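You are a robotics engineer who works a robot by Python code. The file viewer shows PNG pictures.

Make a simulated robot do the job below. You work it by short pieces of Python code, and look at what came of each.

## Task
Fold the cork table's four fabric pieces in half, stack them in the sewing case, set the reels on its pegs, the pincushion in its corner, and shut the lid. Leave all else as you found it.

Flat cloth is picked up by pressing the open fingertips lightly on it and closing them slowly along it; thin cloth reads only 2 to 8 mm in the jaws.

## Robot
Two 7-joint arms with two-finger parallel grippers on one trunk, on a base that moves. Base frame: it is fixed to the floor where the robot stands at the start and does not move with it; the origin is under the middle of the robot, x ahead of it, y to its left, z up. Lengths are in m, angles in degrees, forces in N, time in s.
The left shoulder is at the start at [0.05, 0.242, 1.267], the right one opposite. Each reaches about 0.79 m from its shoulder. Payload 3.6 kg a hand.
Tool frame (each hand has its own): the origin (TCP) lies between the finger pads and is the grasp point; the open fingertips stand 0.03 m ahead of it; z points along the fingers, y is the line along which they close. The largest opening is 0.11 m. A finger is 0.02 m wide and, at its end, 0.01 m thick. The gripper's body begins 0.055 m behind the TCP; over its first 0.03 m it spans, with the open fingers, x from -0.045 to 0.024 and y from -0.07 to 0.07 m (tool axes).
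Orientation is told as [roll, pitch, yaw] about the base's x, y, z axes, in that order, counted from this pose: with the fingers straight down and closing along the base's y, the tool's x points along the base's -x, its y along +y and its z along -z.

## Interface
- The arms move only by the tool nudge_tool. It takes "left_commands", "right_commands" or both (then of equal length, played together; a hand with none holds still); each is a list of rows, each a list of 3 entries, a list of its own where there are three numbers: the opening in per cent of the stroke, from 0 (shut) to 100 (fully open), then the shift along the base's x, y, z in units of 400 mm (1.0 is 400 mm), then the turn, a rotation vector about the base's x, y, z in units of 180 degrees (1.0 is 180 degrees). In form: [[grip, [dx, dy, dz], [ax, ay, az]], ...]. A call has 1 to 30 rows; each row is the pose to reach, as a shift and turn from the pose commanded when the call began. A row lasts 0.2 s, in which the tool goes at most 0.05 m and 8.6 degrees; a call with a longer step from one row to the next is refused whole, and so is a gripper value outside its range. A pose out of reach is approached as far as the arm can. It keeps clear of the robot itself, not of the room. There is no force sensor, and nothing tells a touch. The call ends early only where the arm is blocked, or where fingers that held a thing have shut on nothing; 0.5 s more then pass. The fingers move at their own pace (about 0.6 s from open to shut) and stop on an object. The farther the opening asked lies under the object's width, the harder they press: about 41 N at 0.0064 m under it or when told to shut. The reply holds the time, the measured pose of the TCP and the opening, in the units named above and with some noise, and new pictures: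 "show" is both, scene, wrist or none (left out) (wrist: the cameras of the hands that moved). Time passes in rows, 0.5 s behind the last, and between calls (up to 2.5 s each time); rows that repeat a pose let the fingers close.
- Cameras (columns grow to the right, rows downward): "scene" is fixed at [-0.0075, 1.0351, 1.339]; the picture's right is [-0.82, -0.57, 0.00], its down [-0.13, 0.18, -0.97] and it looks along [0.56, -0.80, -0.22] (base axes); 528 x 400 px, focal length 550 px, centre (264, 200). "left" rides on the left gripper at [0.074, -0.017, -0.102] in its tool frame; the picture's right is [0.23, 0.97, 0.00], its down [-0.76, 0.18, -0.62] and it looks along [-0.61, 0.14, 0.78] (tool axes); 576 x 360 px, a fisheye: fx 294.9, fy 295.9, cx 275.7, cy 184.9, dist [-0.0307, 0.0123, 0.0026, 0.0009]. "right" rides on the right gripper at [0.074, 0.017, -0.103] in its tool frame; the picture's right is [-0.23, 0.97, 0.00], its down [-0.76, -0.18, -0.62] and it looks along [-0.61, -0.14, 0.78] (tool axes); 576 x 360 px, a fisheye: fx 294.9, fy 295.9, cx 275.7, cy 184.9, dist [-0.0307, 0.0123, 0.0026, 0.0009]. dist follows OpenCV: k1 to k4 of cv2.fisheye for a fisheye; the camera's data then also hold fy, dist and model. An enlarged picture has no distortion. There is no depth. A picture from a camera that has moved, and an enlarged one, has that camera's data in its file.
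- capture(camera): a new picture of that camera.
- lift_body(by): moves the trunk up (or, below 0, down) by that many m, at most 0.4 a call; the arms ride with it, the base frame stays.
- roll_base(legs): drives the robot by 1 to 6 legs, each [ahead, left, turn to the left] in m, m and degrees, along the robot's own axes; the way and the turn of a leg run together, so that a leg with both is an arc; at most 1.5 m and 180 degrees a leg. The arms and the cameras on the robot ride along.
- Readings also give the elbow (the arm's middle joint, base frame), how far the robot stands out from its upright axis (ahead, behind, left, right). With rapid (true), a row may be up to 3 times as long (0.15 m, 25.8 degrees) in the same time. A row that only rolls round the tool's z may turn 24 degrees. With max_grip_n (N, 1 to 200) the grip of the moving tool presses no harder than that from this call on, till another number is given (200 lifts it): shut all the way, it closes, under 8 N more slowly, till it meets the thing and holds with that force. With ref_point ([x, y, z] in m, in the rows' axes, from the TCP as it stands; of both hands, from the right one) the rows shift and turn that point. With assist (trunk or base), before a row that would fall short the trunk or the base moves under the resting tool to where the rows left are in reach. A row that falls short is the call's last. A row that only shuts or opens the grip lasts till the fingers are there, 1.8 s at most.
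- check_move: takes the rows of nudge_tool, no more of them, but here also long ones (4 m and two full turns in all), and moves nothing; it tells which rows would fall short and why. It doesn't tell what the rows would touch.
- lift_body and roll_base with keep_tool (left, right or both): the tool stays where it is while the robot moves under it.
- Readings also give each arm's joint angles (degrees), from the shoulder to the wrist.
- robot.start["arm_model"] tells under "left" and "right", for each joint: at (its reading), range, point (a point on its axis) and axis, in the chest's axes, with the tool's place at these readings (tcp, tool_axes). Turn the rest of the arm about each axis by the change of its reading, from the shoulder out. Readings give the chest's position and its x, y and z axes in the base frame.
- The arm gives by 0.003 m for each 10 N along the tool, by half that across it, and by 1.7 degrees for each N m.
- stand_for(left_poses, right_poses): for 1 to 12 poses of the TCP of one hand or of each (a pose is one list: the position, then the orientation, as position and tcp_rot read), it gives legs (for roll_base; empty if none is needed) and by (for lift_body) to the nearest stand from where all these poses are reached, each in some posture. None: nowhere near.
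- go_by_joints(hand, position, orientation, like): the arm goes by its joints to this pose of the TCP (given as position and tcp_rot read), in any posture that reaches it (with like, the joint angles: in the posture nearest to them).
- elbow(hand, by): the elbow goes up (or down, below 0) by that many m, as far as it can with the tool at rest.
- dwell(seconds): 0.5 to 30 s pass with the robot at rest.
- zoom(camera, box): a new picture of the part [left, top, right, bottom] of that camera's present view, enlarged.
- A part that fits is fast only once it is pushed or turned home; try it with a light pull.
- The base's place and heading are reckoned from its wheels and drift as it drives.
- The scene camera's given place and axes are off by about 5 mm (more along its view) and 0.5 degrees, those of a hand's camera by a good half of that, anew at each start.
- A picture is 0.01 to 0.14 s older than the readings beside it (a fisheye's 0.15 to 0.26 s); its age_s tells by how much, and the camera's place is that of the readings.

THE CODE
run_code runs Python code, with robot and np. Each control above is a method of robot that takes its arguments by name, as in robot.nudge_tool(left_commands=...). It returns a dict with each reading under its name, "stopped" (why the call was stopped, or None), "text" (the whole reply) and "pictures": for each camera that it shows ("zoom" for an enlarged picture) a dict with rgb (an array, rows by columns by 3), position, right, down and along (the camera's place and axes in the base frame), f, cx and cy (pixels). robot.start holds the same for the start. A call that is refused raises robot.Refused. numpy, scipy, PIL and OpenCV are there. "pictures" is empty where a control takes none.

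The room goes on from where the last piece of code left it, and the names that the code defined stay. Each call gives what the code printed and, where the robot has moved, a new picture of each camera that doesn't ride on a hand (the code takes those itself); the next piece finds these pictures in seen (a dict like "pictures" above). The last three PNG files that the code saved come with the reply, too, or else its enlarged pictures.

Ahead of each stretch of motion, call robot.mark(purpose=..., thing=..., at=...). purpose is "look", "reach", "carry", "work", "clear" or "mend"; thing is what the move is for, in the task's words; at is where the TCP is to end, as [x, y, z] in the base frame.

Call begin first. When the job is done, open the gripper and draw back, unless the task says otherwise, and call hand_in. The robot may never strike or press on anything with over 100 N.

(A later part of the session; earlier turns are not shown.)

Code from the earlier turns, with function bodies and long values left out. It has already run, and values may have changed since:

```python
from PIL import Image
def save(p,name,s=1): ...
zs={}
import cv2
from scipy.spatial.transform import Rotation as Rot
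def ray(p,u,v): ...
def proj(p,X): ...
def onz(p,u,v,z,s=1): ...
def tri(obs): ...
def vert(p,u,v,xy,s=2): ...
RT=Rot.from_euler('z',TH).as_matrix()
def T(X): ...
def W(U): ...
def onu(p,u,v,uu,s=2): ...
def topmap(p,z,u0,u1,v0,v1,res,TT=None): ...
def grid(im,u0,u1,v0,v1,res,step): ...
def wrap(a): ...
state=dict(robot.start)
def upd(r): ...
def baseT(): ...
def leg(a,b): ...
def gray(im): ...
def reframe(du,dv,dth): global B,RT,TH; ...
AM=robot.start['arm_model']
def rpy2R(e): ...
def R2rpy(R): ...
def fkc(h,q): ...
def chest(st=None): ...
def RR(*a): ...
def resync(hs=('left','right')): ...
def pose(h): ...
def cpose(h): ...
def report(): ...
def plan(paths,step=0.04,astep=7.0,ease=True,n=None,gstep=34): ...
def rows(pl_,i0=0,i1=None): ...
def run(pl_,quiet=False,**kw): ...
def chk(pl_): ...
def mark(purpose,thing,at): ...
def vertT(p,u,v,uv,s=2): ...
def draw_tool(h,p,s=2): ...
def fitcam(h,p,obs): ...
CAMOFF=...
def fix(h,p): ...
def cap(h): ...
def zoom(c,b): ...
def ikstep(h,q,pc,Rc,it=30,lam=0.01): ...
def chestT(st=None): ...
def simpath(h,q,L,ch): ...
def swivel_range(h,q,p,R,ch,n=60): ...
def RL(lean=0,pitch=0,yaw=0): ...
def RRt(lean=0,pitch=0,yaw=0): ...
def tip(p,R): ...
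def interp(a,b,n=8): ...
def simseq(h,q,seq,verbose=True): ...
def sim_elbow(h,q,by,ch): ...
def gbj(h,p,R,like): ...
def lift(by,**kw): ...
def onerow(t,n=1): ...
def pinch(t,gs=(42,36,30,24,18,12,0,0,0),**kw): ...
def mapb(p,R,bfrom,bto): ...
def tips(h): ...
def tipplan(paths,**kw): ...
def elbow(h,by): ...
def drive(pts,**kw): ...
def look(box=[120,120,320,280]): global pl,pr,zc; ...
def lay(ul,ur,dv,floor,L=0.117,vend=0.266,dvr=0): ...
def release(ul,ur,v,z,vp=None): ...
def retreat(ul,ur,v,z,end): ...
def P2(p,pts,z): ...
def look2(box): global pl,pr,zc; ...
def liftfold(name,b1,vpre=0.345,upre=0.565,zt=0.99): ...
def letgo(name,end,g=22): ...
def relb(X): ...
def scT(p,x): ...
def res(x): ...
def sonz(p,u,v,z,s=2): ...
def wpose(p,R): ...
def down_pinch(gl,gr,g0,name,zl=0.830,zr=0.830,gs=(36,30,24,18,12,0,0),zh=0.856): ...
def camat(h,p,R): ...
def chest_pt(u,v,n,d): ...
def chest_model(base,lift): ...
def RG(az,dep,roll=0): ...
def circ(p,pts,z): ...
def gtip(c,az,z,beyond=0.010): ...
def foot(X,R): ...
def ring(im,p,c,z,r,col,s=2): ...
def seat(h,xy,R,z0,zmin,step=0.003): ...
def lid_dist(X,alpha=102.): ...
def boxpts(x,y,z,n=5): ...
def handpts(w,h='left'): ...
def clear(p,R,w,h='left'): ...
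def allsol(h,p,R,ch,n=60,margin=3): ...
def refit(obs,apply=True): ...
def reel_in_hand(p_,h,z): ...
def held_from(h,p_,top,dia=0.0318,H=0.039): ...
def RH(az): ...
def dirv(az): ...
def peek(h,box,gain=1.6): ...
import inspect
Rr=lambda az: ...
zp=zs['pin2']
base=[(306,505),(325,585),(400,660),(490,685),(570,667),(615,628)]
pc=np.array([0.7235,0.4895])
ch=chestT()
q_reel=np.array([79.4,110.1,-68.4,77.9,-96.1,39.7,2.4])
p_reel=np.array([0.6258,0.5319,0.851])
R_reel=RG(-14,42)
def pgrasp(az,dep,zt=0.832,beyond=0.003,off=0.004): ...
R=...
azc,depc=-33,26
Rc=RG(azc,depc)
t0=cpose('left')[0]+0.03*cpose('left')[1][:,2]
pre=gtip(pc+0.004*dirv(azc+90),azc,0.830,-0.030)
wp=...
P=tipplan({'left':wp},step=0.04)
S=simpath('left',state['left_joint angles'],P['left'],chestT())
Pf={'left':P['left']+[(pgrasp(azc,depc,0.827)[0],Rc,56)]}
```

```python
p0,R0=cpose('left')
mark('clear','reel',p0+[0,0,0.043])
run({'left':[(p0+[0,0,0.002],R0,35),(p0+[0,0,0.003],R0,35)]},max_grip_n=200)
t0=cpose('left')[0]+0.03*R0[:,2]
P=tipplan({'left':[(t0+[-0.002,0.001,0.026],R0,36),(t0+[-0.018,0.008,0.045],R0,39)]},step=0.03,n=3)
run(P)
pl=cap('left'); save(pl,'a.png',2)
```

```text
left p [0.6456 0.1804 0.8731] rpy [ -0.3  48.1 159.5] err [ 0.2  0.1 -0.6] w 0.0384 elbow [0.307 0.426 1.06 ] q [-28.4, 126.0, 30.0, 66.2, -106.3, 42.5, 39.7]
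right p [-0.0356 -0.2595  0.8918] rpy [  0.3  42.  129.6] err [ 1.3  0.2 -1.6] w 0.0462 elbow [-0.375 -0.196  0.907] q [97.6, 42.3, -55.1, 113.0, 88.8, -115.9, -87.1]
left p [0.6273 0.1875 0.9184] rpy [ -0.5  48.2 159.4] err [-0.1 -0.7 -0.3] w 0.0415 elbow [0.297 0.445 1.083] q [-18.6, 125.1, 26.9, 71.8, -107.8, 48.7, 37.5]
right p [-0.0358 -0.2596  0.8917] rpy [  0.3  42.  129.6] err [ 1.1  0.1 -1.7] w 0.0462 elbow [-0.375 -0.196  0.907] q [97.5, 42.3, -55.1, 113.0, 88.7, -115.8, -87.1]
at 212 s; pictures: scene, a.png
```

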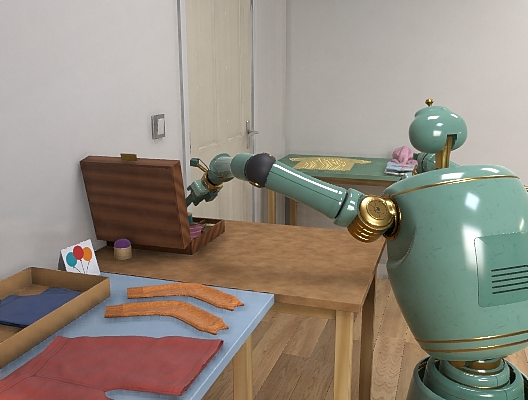

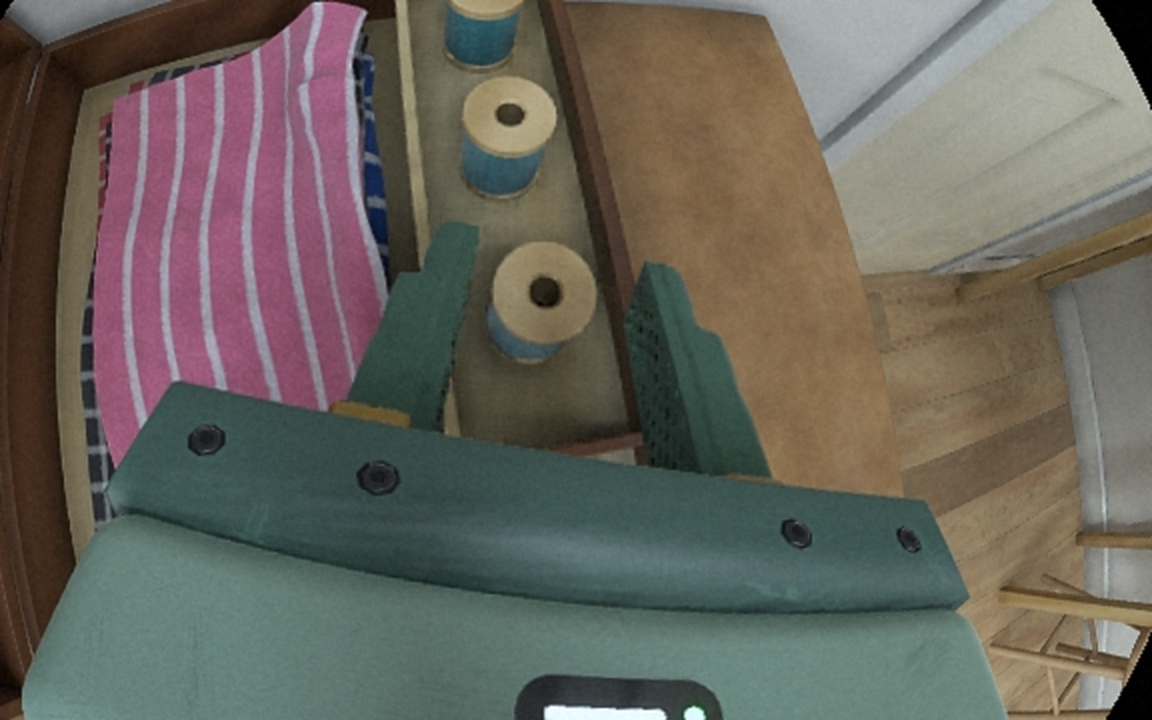

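```python
wp=[((0.60,0.215,0.908),RG(-18,41),45),((0.53,0.28,0.908),RG(-15,40),52),((0.487,0.42,0.90),RG(-10,38),56),((0.503,0.52,0.885),RG(-12,34),56),((0.60,0.556,0.85),RG(-24,28),56),(pre,Rc,56)]
P=tipplan({'left':wp},step=0.04)
S=simpath('left',state['left_joint angles'],P['left'],chestT())
for i,((p,R_,g),(qq,e,el)) in enumerate(zip(P['left'],S)):
    c=clear(p,R_,g*0.0011)
    print(i,(p+0.03*R_[:,2]).round(3),round(g),min(v[0] for v in c.values()),min(v[1] for v in c.values()),qq.round(),round(e,4))
ok=chk(P)
k=[i for i,(p,R_,g) in enumerate(P['left']) if (p+0.03*R_[:,2])[0]<0.535][0]
if ok:
    mark('reach','pincushion',pgrasp(azc,depc,0.827)[0])
    run({'left':P['left'][:k+1]})
    pcell=cap('left'); save(pcell,'a.png',2)
    zc=zoom('left',[290,30,490,230]); save(zc,'b.png',2)
    Prest={'left':P['left'][k+1:]}
```

```text
0 [0.633 0.191 0.903] 41 0.1481 0.0953 [ -13.  123.   24.   78. -112.   51.   42.] 0.0
1 [0.607 0.21  0.908] 44 0.1353 0.1002 [  -4.  120.   19.   88. -120.   56.   47.] 0.0001
2 [0.576 0.233 0.908] 47 0.1181 0.1004 [   8.  115.   11.   99. -128.   62.   50.] 0.0001
3 [0.546 0.259 0.908] 50 0.1077 0.1004 [  23.  111.    1.  108. -135.   69.   50.] 0.0
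4 [0.526 0.288 0.908] 52 0.0895 0.1003 [  42.  110.  -15.  115. -138.   73.   50.] 0.0
5 [0.51  0.322 0.907] 53 0.0639 0.0991 [  55.  115.  -30.  121. -137.   69.   53.] 0.0
6 [0.497 0.359 0.905] 54 0.0402 0.0969 [  64.  121.  -41.  125. -135.   64.   56.] 0.0
7 [0.489 0.397 0.902] 55 0.0408 0.094 [  70.  127.  -50.  127. -134.   58.   57.] 0.0
8 [0.487 0.435 0.899] 56 0.0424 0.0907 [  75.  132.  -58.  127. -132.   51.   55.] 0.0
9 [0.492 0.478 0.894] 56 0.0512 0.0857 [  80.  137.  -67.  125. -129.   41.   51.] 0.0001
10 [0.5   0.513 0.887] 56 0.0453 0.079 [  82.  139.  -73.  121. -125.   33.   46.] 0.0001
11 [0.517 0.533 0.878] 56 0.0396 0.0694 [  82.  138.  -77.  115. -117.   22.   39.] 0.0
12 [0.553 0.548 0.864] 56 0.0425 0.0555 [ 77. 133. -81. 104. -83.   9.  10.] 0.0001
13 [0.594 0.556 0.852] 56 0.0534 0.0429 [ 99. 124. -87.  91. -73.  22. -21.] 0.0
14 [0.628 0.552 0.843] 56 0.0524 0.0343 [109. 117. -92.  79. -68.  29. -38.] 0.0
15 [0.662 0.538 0.836] 56 0.0407 0.0271 [117. 110. -96.  68. -62.  35. -51.] 0.0002
16 [0.687 0.521 0.832] 56 0.0253 0.0228 [ 123.  103. -102.   58.  -56.   38.  -60.] 0.0
17 [0.701 0.509 0.83 ] 56 0.015 0.021 [ 125.   99. -106.   52.  -51.   40.  -66.] 0.0001
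18 rows: every row is in reach
left p [0.5044 0.2931 0.9264] rpy [ -0.2  50.1 165.1] err [ 0.9 -0.4 -0.8] w 0.0575 elbow [0.241 0.593 1.064] q [41.6, 110.3, -15.1, 115.2, -137.6, 72.0, 50.6]
right p [-0.0359 -0.26    0.8911] rpy [  0.3  41.9 129.6] err [ 1.1 -0.3 -2.3] w 0.0462 elbow [-0.375 -0.196  0.906] q [97.7, 42.3, -55.1, 113.0, 88.9, -116.0, -87.0]
at 214 s; pictures: scene, a.png, b.png
```

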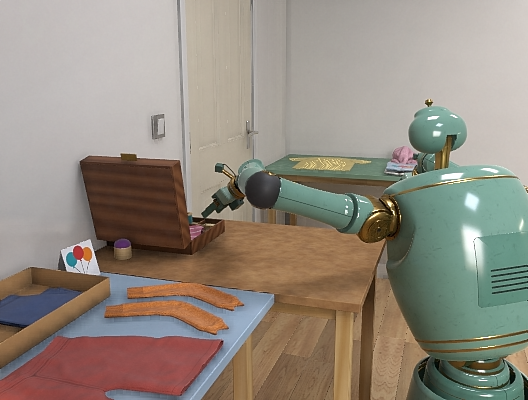

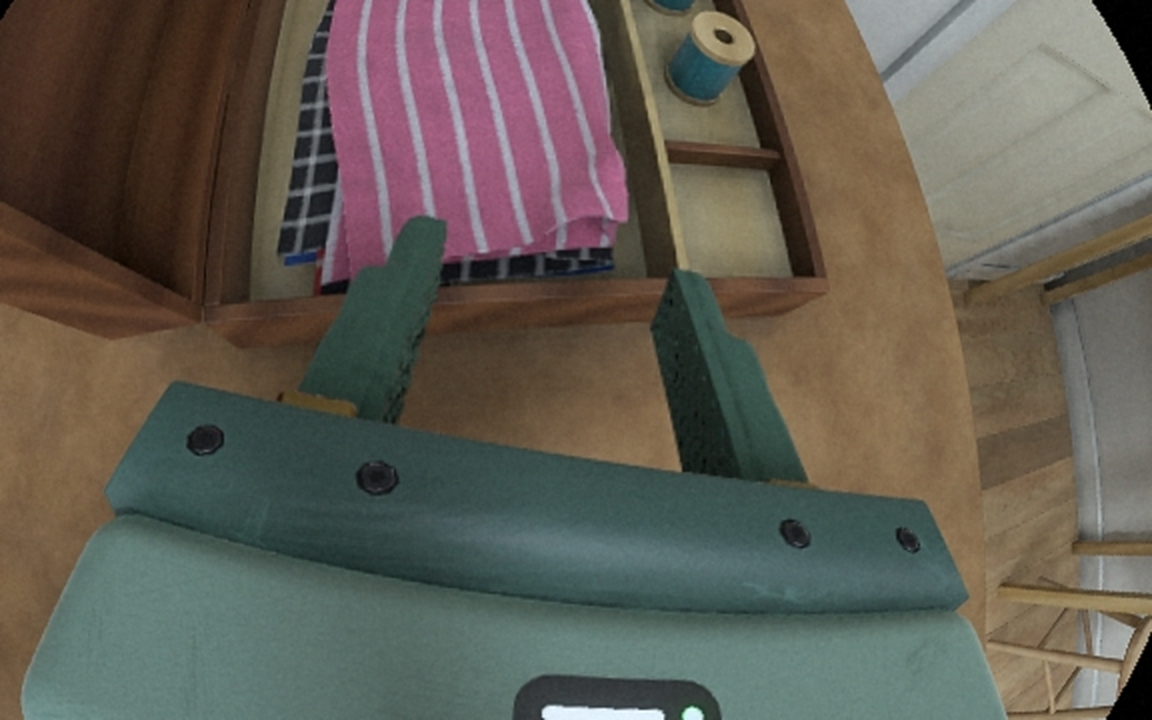

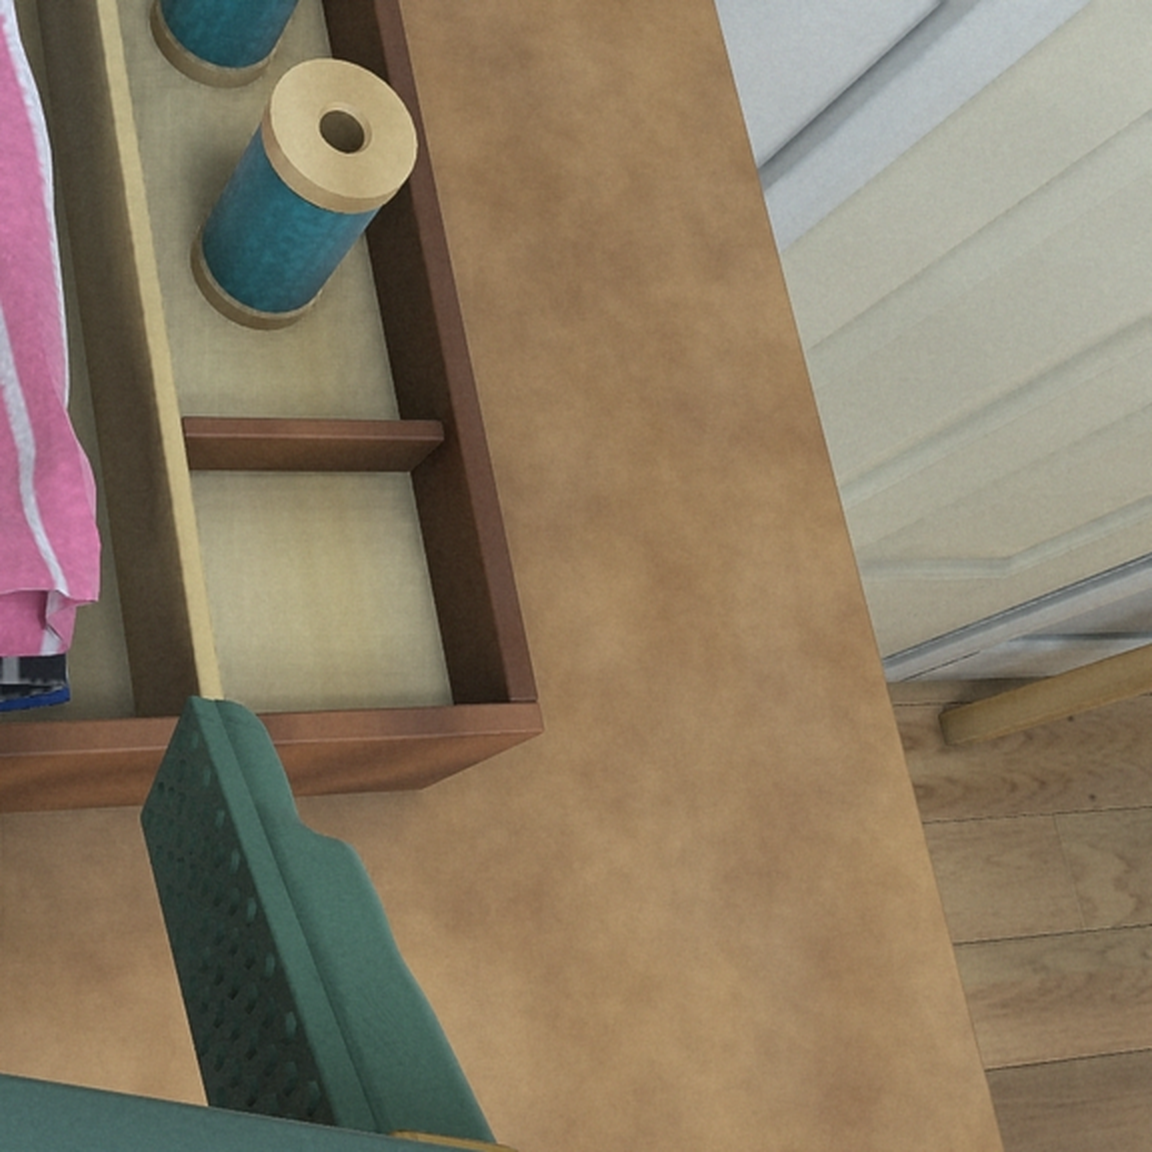

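```python
topr=[(271,105),(290,72),(332,58),(390,85),(417,145),(400,185),(357,199),(298,170)]
for z in (0.866,0.868,0.87): print('reel1 top',z,circ(zc,topr,z))
print('reel1 bot',circ(zc,[(192,262),(205,298),(235,322),(266,330),(296,320)],0.8275))
for z in (0.843,0.845,0.847):
    print(z,'cell top',P2(zc,[(186,438),(443,438),(510,703),(258,713),(222,698)],z).round(4).tolist())
    print(z,'case outer corner',P2(zc,[(543,732)],z))
for z in (0.8255,0.8275): print('floor corner',P2(zc,[(411,472),(195,470)],z))
print('outer bottom',P2(zc,[(421,790)],0.803))
print('dome n/a')
mark('reach','pincushion',pgrasp(azc,depc,0.827)[0])
Prest['left'].append(Prest['left'][-1])
run(Prest)
pl=cap('left'); save(pl,'a.png',2)
zl=zoom('left',[190,30,430,270]); save(zl,'b.png',2)
```

```text
reel1 top 0.866 (array([0.662 , 0.1816]), np.float64(0.03214026264776239))
reel1 top 0.868 (array([0.66  , 0.1831]), np.float64(0.03178893575967318))
reel1 top 0.87 (array([0.6579, 0.1845]), np.float64(0.031437608871610984))
reel1 bot (array([0.6602, 0.1838]), np.float64(0.03035659902138029))
0.843 cell top [[0.6077, 0.2147], [0.6079, 0.1553], [0.5473, 0.1519], [0.5476, 0.2084], [0.5511, 0.2156]]
0.843 case outer corner [[0.5407 0.1455]]
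0.845 cell top [[0.6065, 0.2157], [0.6066, 0.1569], [0.5466, 0.1535], [0.5469, 0.2095], [0.5504, 0.2166]]
0.845 case outer corner [[0.54   0.1472]]
0.847 cell top [[0.6052, 0.2167], [0.6054, 0.1585], [0.546, 0.1551], [0.5463, 0.2105], [0.5497, 0.2175]]
0.847 case outer corner [[0.5394 0.1488]]
floor corner [[0.6102 0.1517]
 [0.6109 0.2051]]
floor corner [[0.609  0.1532]
 [0.6097 0.2061]]
outer bottom [[0.5398 0.1486]]
dome n/a
left p [0.6777 0.5234 0.842 ] rpy [ -0.2  63.8 147. ] err [-0.2 -0.5 -1.2] w 0.0605 elbow [0.245 0.616 0.95 ] q [121.5, 99.0, -102.9, 52.7, -50.1, 38.6, -65.0]
right p [-0.0358 -0.2595  0.8918] rpy [  0.3  42.  129.6] err [ 1.1  0.2 -1.6] w 0.0462 elbow [-0.375 -0.197  0.907] q [97.6, 42.3, -55.1, 113.0, 88.8, -115.9, -87.0]
at 217 s; pictures: scene, a.png, b.png
```

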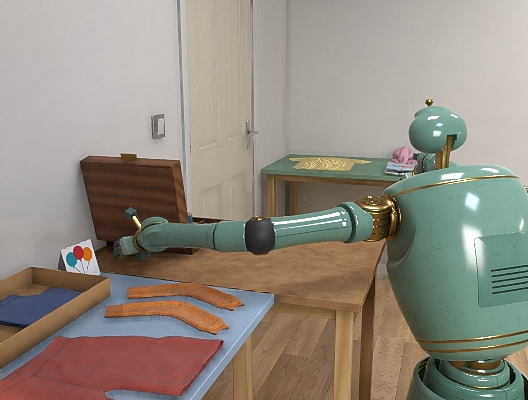

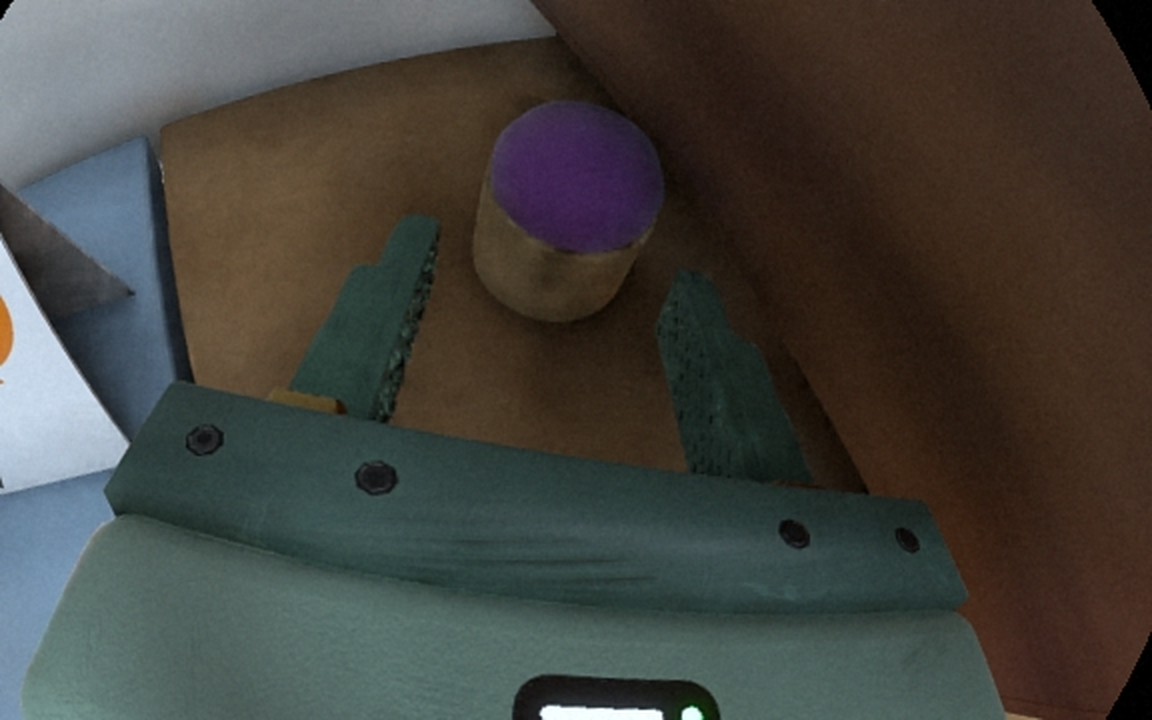

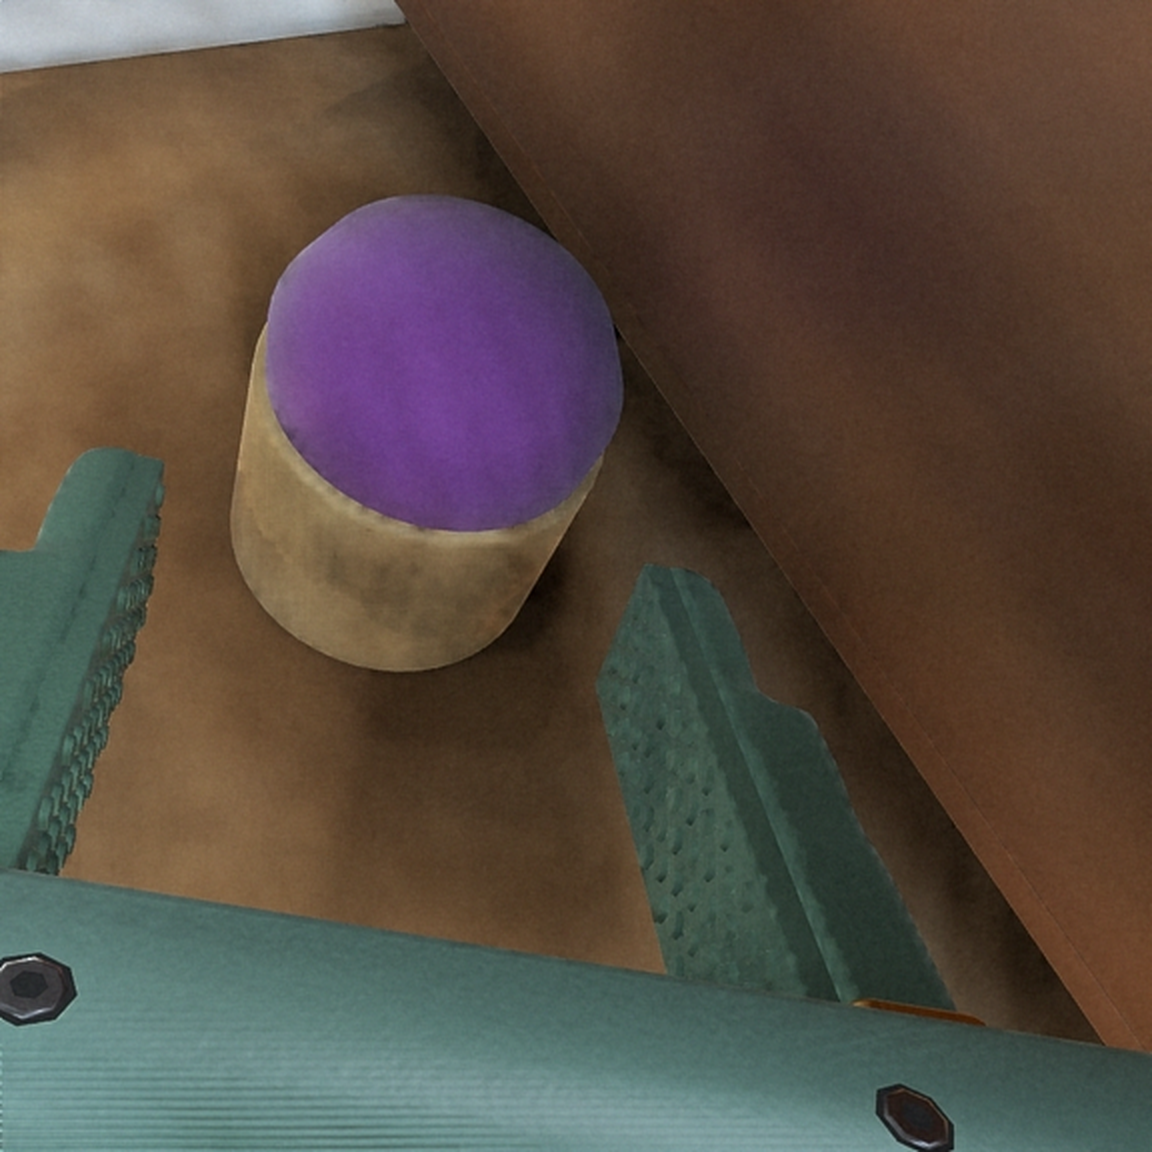

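```python
zpc=zl
base=[(231,520),(243,578),(280,625),(335,660),(400,671),(460,660),(500,633)]
for z in (0.800,0.802,0.804,0.806): print(z,circ(zpc,base,z))
rimtop=[(268,365),(285,435),(340,495),(410,526),(470,531),(530,520),(580,487)]
for z in (0.836,0.838,0.840,0.842): print('rimtop',z,circ(zpc,rimtop,z))
edge=[(405,20),(620,335),(850,668),(1100,1035)]
for z in (0.825,0.83,0.835,0.84): print(z,P2(zpc,edge,z).round(4).tolist(),'| earlier',P2(zp,[(762,5),(845,570),(930,1140)],z)[:,1].round(4))
print('cam',T(zpc['position']))
# where my finger model projects
def projT(pic,X,s=2):
    d=W(X)-np.array(pic['position']); x,y,z=d@np.array(pic['right']),d@np.array(pic['down']),d@np.array(pic['along'])
    return ((pic['f']*x/z+pic['cx'])+.5)*s-.5,((pic['f']*y/z+pic['cy'])+.5)*s-.5
p,Rm=pose('left'); w=state['left_width']
im=cv2.resize(zpc['rgb'],None,fx=2,fy=2,interpolation=cv2.INTER_CUBIC); im=np.clip(im*1.5,0,255).astype('u1')
for sg in(-1,1):
    for x in(-.01,.01):
        for y in(w/2,w/2+.01):
            u,v=projT(zpc,p+Rm@np.array([x,sg*y,.03])); cv2.circle(im,(int(u),int(v)),4,(255,0,0),-1)
Image.fromarray(im).save('b.png')
```

```text
0.8 (array([0.7233, 0.4899]), np.float64(0.04950785364335452))
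0.802 (array([0.7221, 0.491 ]), np.float64(0.048863371563875074))
0.804 (array([0.721, 0.492]), np.float64(0.04821888948441896))
0.806 (array([0.7199, 0.493 ]), np.float64(0.04757440740497429))
rimtop 0.836 (array([0.722 , 0.4903]), np.float64(0.04620494989515236))
rimtop 0.838 (array([0.7206, 0.4917]), np.float64(0.04541939251091736))
rimtop 0.84 (array([0.7191, 0.493 ]), np.float64(0.044633835126633))
rimtop 0.842 (array([0.7177, 0.4943]), np.float64(0.04384827774238651))
0.825 [[0.8072, 0.4489], [0.7316, 0.4484], [0.6671, 0.4476], [0.6097, 0.4473]] | earlier [0.4459 0.4465 0.4468]
0.83 [[0.8006, 0.4535], [0.7279, 0.4531], [0.666, 0.4523], [0.6107, 0.452]] | earlier [0.4496 0.4502 0.4505]
0.835 [[0.7939, 0.4582], [0.7242, 0.4577], [0.6648, 0.457], [0.6118, 0.4567]] | earlier [0.4533 0.4538 0.4542]
0.84 [[0.7873, 0.4628], [0.7205, 0.4624], [0.6636, 0.4617], [0.6128, 0.4614]] | earlier [0.457  0.4575 0.4578]
cam [0.6364 0.5684 0.9536]
at 217 s; pictures: b.png
```

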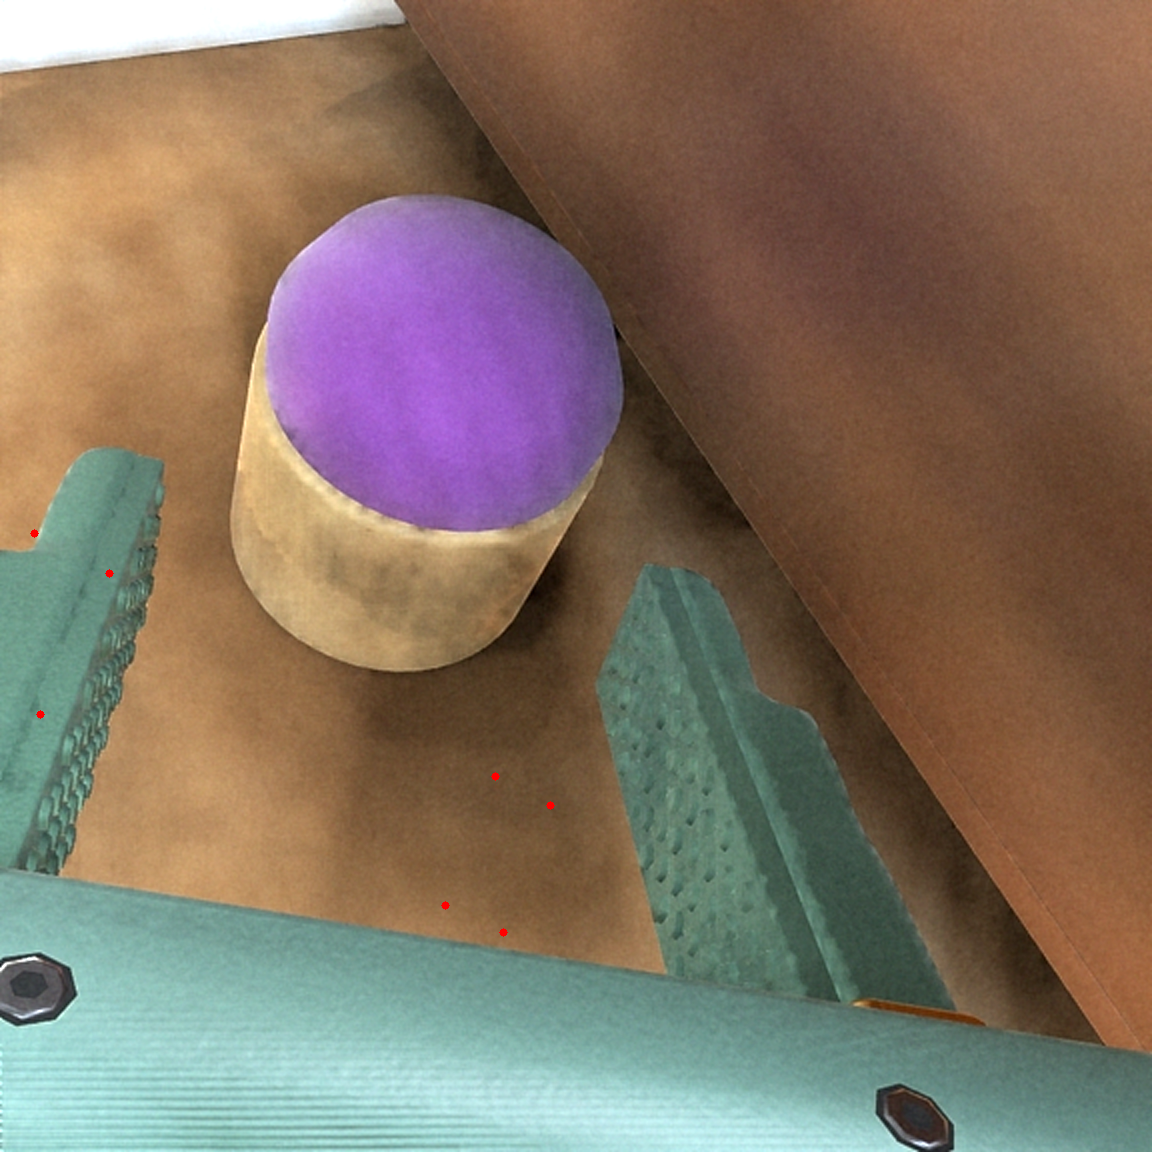

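```python
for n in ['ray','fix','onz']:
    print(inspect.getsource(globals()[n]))
print(T,W,RT)
print({k:(v if k!='rgb' else v.shape) for k,v in zpc.items()})
print(pose('left'),state['left_position'],state['left_tcp_rot'])
print(T(W(np.array([0.7,0.5,0.8]))))
```

```text
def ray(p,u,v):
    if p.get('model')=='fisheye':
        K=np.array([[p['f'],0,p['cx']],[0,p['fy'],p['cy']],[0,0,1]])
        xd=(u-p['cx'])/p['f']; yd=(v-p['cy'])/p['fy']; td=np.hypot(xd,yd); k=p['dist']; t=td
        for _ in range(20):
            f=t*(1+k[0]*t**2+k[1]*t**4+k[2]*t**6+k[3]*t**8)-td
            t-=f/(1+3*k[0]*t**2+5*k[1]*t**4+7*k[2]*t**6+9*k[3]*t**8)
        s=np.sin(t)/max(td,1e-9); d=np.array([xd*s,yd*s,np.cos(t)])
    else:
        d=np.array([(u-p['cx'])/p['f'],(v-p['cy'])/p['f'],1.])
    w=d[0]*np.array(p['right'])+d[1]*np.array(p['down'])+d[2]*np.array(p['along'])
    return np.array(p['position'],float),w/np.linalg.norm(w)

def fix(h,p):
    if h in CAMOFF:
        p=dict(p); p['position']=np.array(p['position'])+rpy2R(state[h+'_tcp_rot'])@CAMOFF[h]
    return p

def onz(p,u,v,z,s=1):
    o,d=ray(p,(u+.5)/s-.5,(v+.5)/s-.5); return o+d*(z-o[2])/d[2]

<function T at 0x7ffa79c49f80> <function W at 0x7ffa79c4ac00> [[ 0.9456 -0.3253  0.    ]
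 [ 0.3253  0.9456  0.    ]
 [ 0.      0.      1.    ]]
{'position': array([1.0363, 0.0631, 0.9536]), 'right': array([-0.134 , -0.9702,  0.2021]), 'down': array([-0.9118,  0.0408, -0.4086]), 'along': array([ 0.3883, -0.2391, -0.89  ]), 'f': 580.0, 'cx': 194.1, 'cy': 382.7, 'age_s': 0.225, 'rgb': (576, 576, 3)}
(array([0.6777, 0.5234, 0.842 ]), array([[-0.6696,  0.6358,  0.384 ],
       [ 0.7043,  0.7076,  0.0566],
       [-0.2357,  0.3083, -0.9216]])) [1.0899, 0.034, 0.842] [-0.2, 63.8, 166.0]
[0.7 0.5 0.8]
at 217 s; pictures: none, as the robot has not moved
```

```python
import types,builtins
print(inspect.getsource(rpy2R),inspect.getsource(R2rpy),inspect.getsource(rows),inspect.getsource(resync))
used=set()
def names(co):
    import dis
    s={i.argval for i in dis.get_instructions(co) if i.opname=='LOAD_GLOBAL'}
    for k_ in co.co_consts:
        if isinstance(k_,types.CodeType): s|=names(k_)
    return s
for n,f in list(globals().items()):
    if isinstance(f,types.FunctionType) and f.__globals__ is globals():
        for g_ in names(f.__code__):
            if g_ in globals() and not callable(globals()[g_]) and not isinstance(globals()[g_],types.ModuleType): used.add((g_,n))
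d={}
for g_,n in used: d.setdefault(g_,[]).append(n)
print(d)
print(CAMOFF)
```

```text
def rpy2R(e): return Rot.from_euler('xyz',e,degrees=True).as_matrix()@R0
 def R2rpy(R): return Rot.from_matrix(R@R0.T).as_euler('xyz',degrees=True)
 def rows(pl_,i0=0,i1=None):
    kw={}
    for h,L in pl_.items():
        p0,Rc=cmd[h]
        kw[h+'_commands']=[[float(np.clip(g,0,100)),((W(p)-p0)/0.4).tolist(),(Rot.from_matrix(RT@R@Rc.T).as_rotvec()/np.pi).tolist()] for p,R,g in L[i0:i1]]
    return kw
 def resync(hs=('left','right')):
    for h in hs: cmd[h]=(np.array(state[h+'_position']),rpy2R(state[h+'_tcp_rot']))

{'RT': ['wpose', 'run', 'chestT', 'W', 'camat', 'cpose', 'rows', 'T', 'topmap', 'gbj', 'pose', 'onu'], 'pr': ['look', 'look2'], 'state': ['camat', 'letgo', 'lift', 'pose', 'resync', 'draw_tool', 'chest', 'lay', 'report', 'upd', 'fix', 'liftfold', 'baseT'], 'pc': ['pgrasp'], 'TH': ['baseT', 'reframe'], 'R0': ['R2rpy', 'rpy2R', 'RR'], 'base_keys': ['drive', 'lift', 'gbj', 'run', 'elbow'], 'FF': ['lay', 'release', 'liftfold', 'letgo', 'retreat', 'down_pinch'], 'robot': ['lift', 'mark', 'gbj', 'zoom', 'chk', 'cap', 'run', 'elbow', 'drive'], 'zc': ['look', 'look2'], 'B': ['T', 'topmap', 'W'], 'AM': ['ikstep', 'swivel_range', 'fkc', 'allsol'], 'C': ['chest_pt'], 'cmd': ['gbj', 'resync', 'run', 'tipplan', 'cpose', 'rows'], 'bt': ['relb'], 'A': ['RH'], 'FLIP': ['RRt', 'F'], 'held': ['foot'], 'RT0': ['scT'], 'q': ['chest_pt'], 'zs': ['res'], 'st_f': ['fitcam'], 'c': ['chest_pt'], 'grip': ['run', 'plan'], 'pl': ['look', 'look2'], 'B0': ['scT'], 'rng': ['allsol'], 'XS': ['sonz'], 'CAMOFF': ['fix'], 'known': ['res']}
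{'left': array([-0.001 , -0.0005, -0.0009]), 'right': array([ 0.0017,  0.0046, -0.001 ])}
at 217 s; pictures: none, as the robot has not moved
```

```python
R0=np.diag([-1.,1,-1])
report(); print(pose('left')[1].round(3), np.degrees(Rot.from_matrix(pose('left')[1]@cpose('left')[1].T).magnitude()))
zpc=zoom('left',[190,30,430,270])
for z in (0.798,0.800,0.802,0.804): print(z,circ(zpc,base,z))
for z in (0.825,0.83,0.835,0.84): print(z,P2(zpc,edge,z).round(4).tolist())
p,Rm=pose('left'); w=state['left_width']
im=cv2.resize(zpc['rgb'],None,fx=2,fy=2,interpolation=cv2.INTER_CUBIC); im=np.clip(im*1.5,0,255).astype('u1')
for sg in(-1,1):
    for x in(-.01,.01):
        for y in(w/2,w/2+.01):
            u,v=projT(zpc,p+Rm@np.array([x,sg*y,.03])); cv2.circle(im,(int(u),int(v)),4,(255,0,0),-1)
Image.fromarray(im).save('b.png')
```

```text
left p [0.6777 0.5234 0.842 ] rpy [ -0.2  63.8 147. ] err [-0.2 -0.5 -1.2] w 0.0605 elbow [0.245 0.616 0.95 ] q [121.5, 99.0, -102.9, 52.7, -50.1, 38.6, -65.0]
right p [-0.0358 -0.2595  0.8918] rpy [  0.3  42.  129.6] err [ 1.1  0.2 -1.6] w 0.0462 elbow [-0.375 -0.197  0.907] q [97.6, 42.3, -55.1, 113.0, 88.8, -115.9, -87.0]
[[ 0.37  -0.542  0.755]
 [-0.24  -0.841 -0.486]
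 [ 0.897 -0.002 -0.442]] 0.2937537487496529
0.798 (array([0.7228, 0.4919]), np.float64(0.049690883269810686))
0.8 (array([0.7216, 0.4929]), np.float64(0.04904640119037094))
0.802 (array([0.7205, 0.4939]), np.float64(0.04840191911085915))
0.804 (array([0.7194, 0.4949]), np.float64(0.04775743703139445))
0.825 [[0.8045, 0.4525], [0.7298, 0.452], [0.666, 0.4512], [0.6092, 0.4509]]
0.83 [[0.7979, 0.4571], [0.7261, 0.4566], [0.6648, 0.4558], [0.6102, 0.4556]]
0.835 [[0.7912, 0.4617], [0.7224, 0.4613], [0.6636, 0.4605], [0.6113, 0.4603]]
0.84 [[0.7846, 0.4664], [0.7187, 0.466], [0.6624, 0.4652], [0.6123, 0.465]]
at 217 s; pictures: b.png
```

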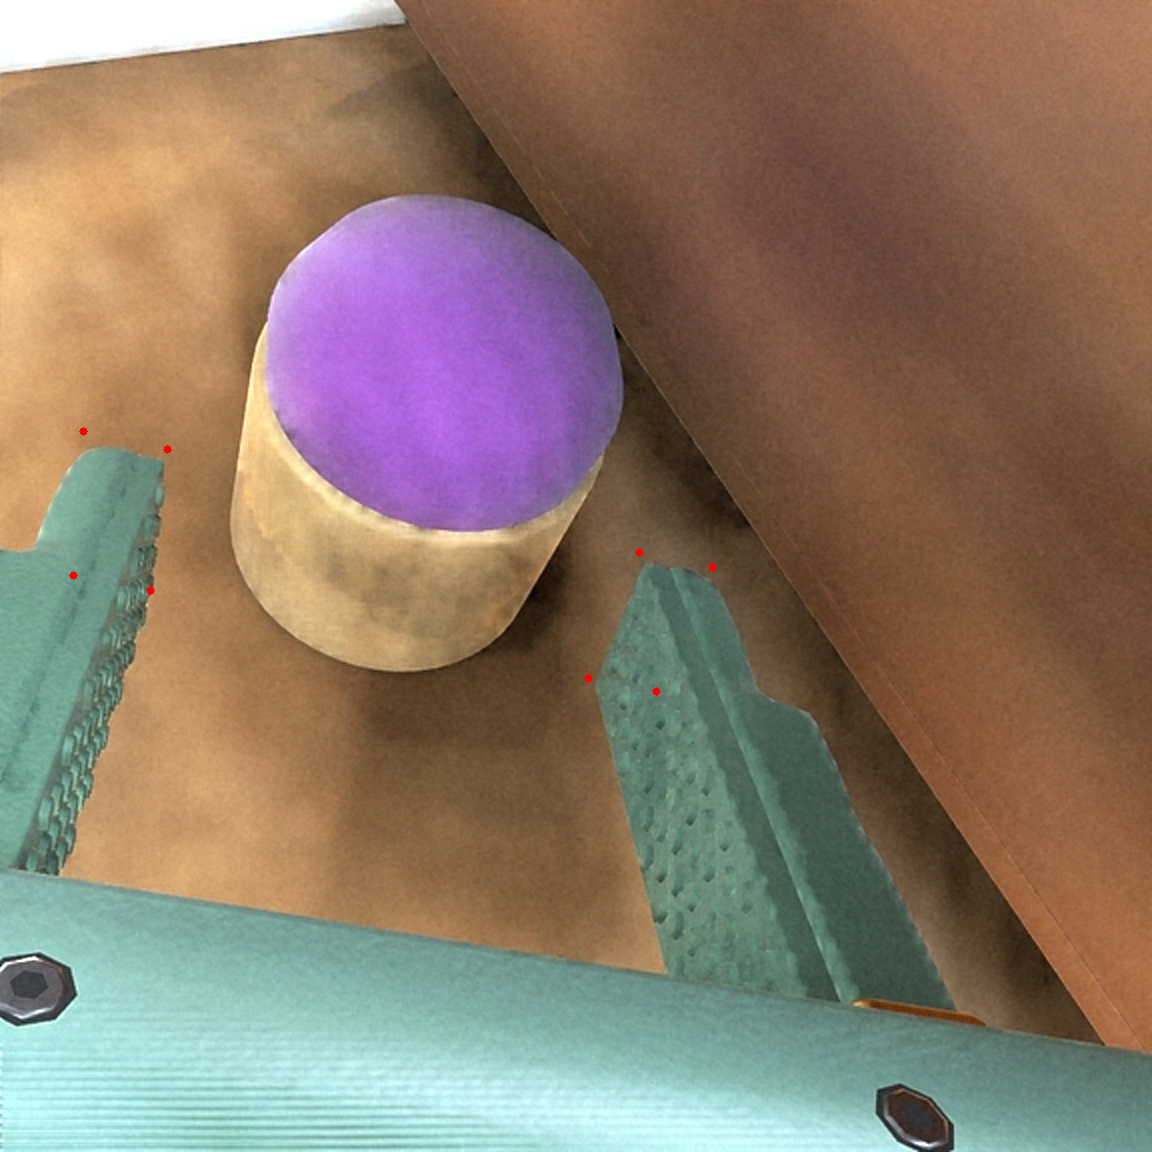

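```python
pc=np.array([0.7214,0.493]); azc=-35
pa,Rc=pgrasp(azc,depc,0.8235,-0.008,0.0045); pb,_=pgrasp(azc,depc,0.8228,0.003,0.0045)
P=plan({'left':[(pa,Rc,56)]},step=0.012,n=3); P['left'].append(P['left'][-1])
print(clear(pb+[0,-0.002,0.002],Rc,0.0605))
if chk({'left':P['left']+[(pb,Rc,56)]}):
    mark('reach','pincushion',pb); run(P)
    zq=zoom('left',[190,30,430,270])
    Image.fromarray(np.clip(cv2.resize(zq['rgb'],None,fx=2,fy=2,interpolation=cv2.INTER_CUBIC)*1.5,0,255).astype('u1')).save('b.png')
```

```text
{'fing': (0.0013, 0.0158), 'rail': (0.0169, 0.0414), 'block': (0.0662, 0.0264), 'cam': (0.0441, 0.1385), 'wrist': (0.0667, 0.058)}
5 rows: every row is in reach
left p [0.6952 0.5165 0.8357] rpy [ -0.9  63.9 144.3] err [-0.2 -0.2 -1. ] w 0.0605 elbow [0.268 0.587 0.952] q [122.2, 92.1, -109.2, 40.9, -37.3, 43.7, -78.0]
right p [-0.0359 -0.2595  0.8919] rpy [  0.3  42.  129.6] err [ 1.   0.2 -1.5] w 0.0462 elbow [-0.375 -0.197  0.907] q [97.7, 42.3, -55.1, 113.0, 88.8, -115.9, -87.0]
at 218 s; pictures: scene, b.png
```

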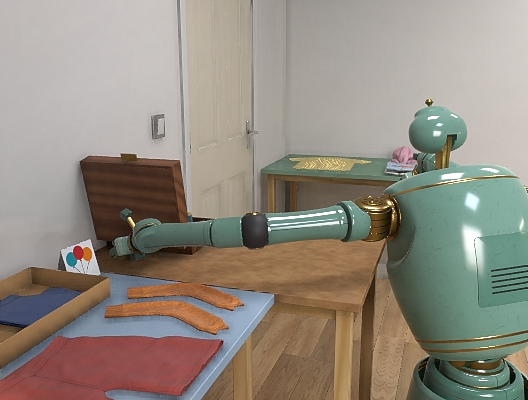

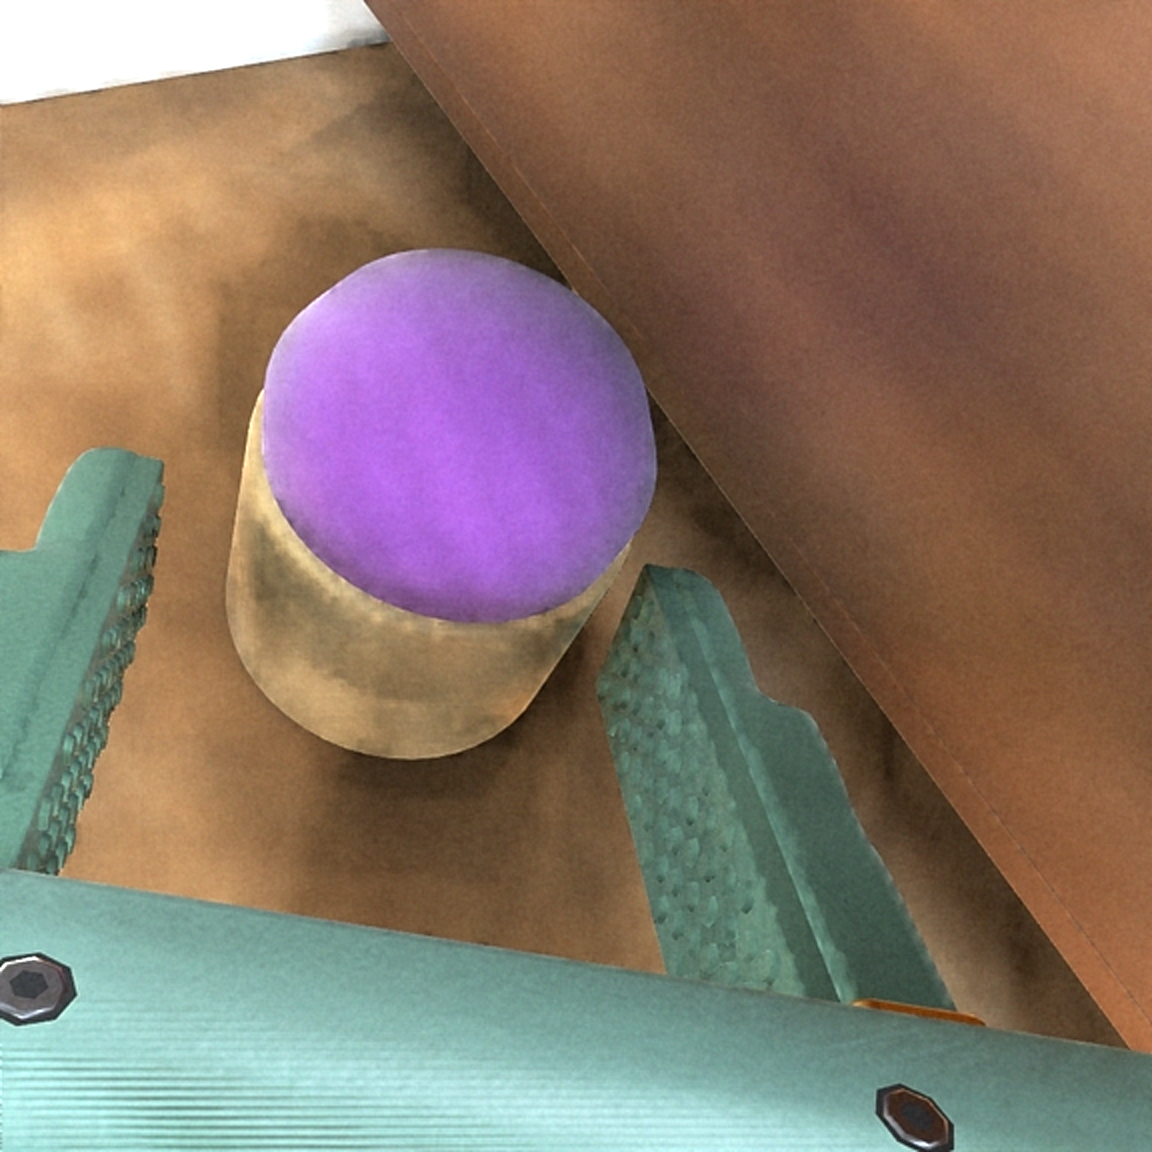

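```python
base2=[(226,600),(240,660),(280,714),(340,748),(412,759),(475,746),(522,713)]
edge2=[(387,38),(650,392),(880,700),(1125,1040)]
for z in (0.796,0.798,0.800,0.802,0.804,0.806): print(z,circ(zpc,base,z),circ(zq,base2,z))
for z in (0.825,0.83,0.835): print(z,P2(zpc,edge,z)[:,1].round(4),P2(zq,edge2,z)[:,1].round(4))
p,Rm=pose('left'); w=state['left_width']
for x in(-.01,.01):
    for y in(w/2,w/2+.01): print(x,y,(p+Rm@np.array([x,y,.029])).round(4))
for z in (0.800,0.803):
    c_,d_=circ(zq,base2,z); t_=tips('left'); print(z,'along',(c_-t_[:2])@dirv(azc),'lat',(c_-t_[:2])@dirv(azc+90),'inner gap',w/2+(c_-t_[:2])@dirv(azc+90)-d_/2)
```

```text
0.796 (array([0.7239, 0.4909]), np.float64(0.05033536534925064)) (array([0.7249, 0.4911]), np.float64(0.05118976287960664))
0.798 (array([0.7228, 0.4919]), np.float64(0.049690883269810686)) (array([0.724 , 0.4921]), np.float64(0.050507253141371895))
0.8 (array([0.7216, 0.4929]), np.float64(0.04904640119037094)) (array([0.723 , 0.4931]), np.float64(0.04982474340308564))
0.802 (array([0.7205, 0.4939]), np.float64(0.04840191911085915)) (array([0.7221, 0.4941]), np.float64(0.04914223366478074))
0.804 (array([0.7194, 0.4949]), np.float64(0.04775743703139445)) (array([0.7212, 0.4951]), np.float64(0.04845972392651025))
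0.806 (array([0.7183, 0.496 ]), np.float64(0.04711295495194932)) (array([0.7202, 0.4961]), np.float64(0.047777214188226835))
0.825 [0.4525 0.452  0.4512 0.4509] [0.4522 0.451  0.4501 0.4504]
0.83 [0.4571 0.4566 0.4558 0.4556] [0.4568 0.4558 0.4549 0.4551]
0.835 [0.4617 0.4613 0.4605 0.4603] [0.4615 0.4605 0.4596 0.4599]
-0.01 0.03025 [0.6957 0.4795 0.8138]
-0.01 0.04025 [0.69   0.4713 0.8137]
0.01 0.03025 [0.7029 0.4743 0.8317]
0.01 0.04025 [0.6972 0.4661 0.8316]
0.8 along 0.009328110400312133 lat -0.0033694620307724043 inner gap 0.001968166267684774
0.803 along 0.007322588909117997 lat -0.0029632172334318934 inner gap 0.0028862933687452096
at 218 s; pictures: none, as the robot has not moved
```

```python
pn=cpose('left')[0]; pb=pn+np.r_[0.0135*dirv(azc),-0.0003]
mark('reach','pincushion',pb)
run({'left':[(pn+0.55*(pb-pn),Rc,56),(pb,Rc,56)]})
run({'left':[(pb,Rc,0)]},max_grip_n=15)
zq2=zoom('left',[190,30,430,270])
Image.fromarray(np.clip(cv2.resize(zq2['rgb'],None,fx=2,fy=2,interpolation=cv2.INTER_CUBIC)*1.5,0,255).astype('u1')).save('b.png')
```

```text
left p [0.7062 0.5088 0.8354] rpy [ -0.8  63.9 144.4] err [-0.2 -0.1 -1. ] w 0.0605 elbow [0.281 0.568 0.954] q [119.9, 87.7, -110.6, 34.4, -31.6, 45.8, -81.6]
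right p [-0.0359 -0.2597  0.8917] rpy [  0.3  42.  129.6] err [ 1.1  0.1 -1.7] w 0.0462 elbow [-0.375 -0.197  0.907] q [97.7, 42.3, -55.1, 113.0, 88.8, -115.9, -87.0]
left p [0.706  0.5092 0.836 ] rpy [ -0.3  64.1 144.8] err [-0.4  0.2 -0.4] w 0.0483 elbow [0.28  0.567 0.953] q [119.5, 87.6, -110.5, 34.2, -30.8, 45.9, -82.1]
right p [-0.0361 -0.2595  0.8918] rpy [  0.2  42.  129.6] err [ 0.8  0.2 -1.6] w 0.0462 elbow [-0.375 -0.197  0.907] q [97.6, 42.3, -55.1, 113.0, 88.8, -115.9, -87.0]
at 221 s; pictures: scene, b.png
```

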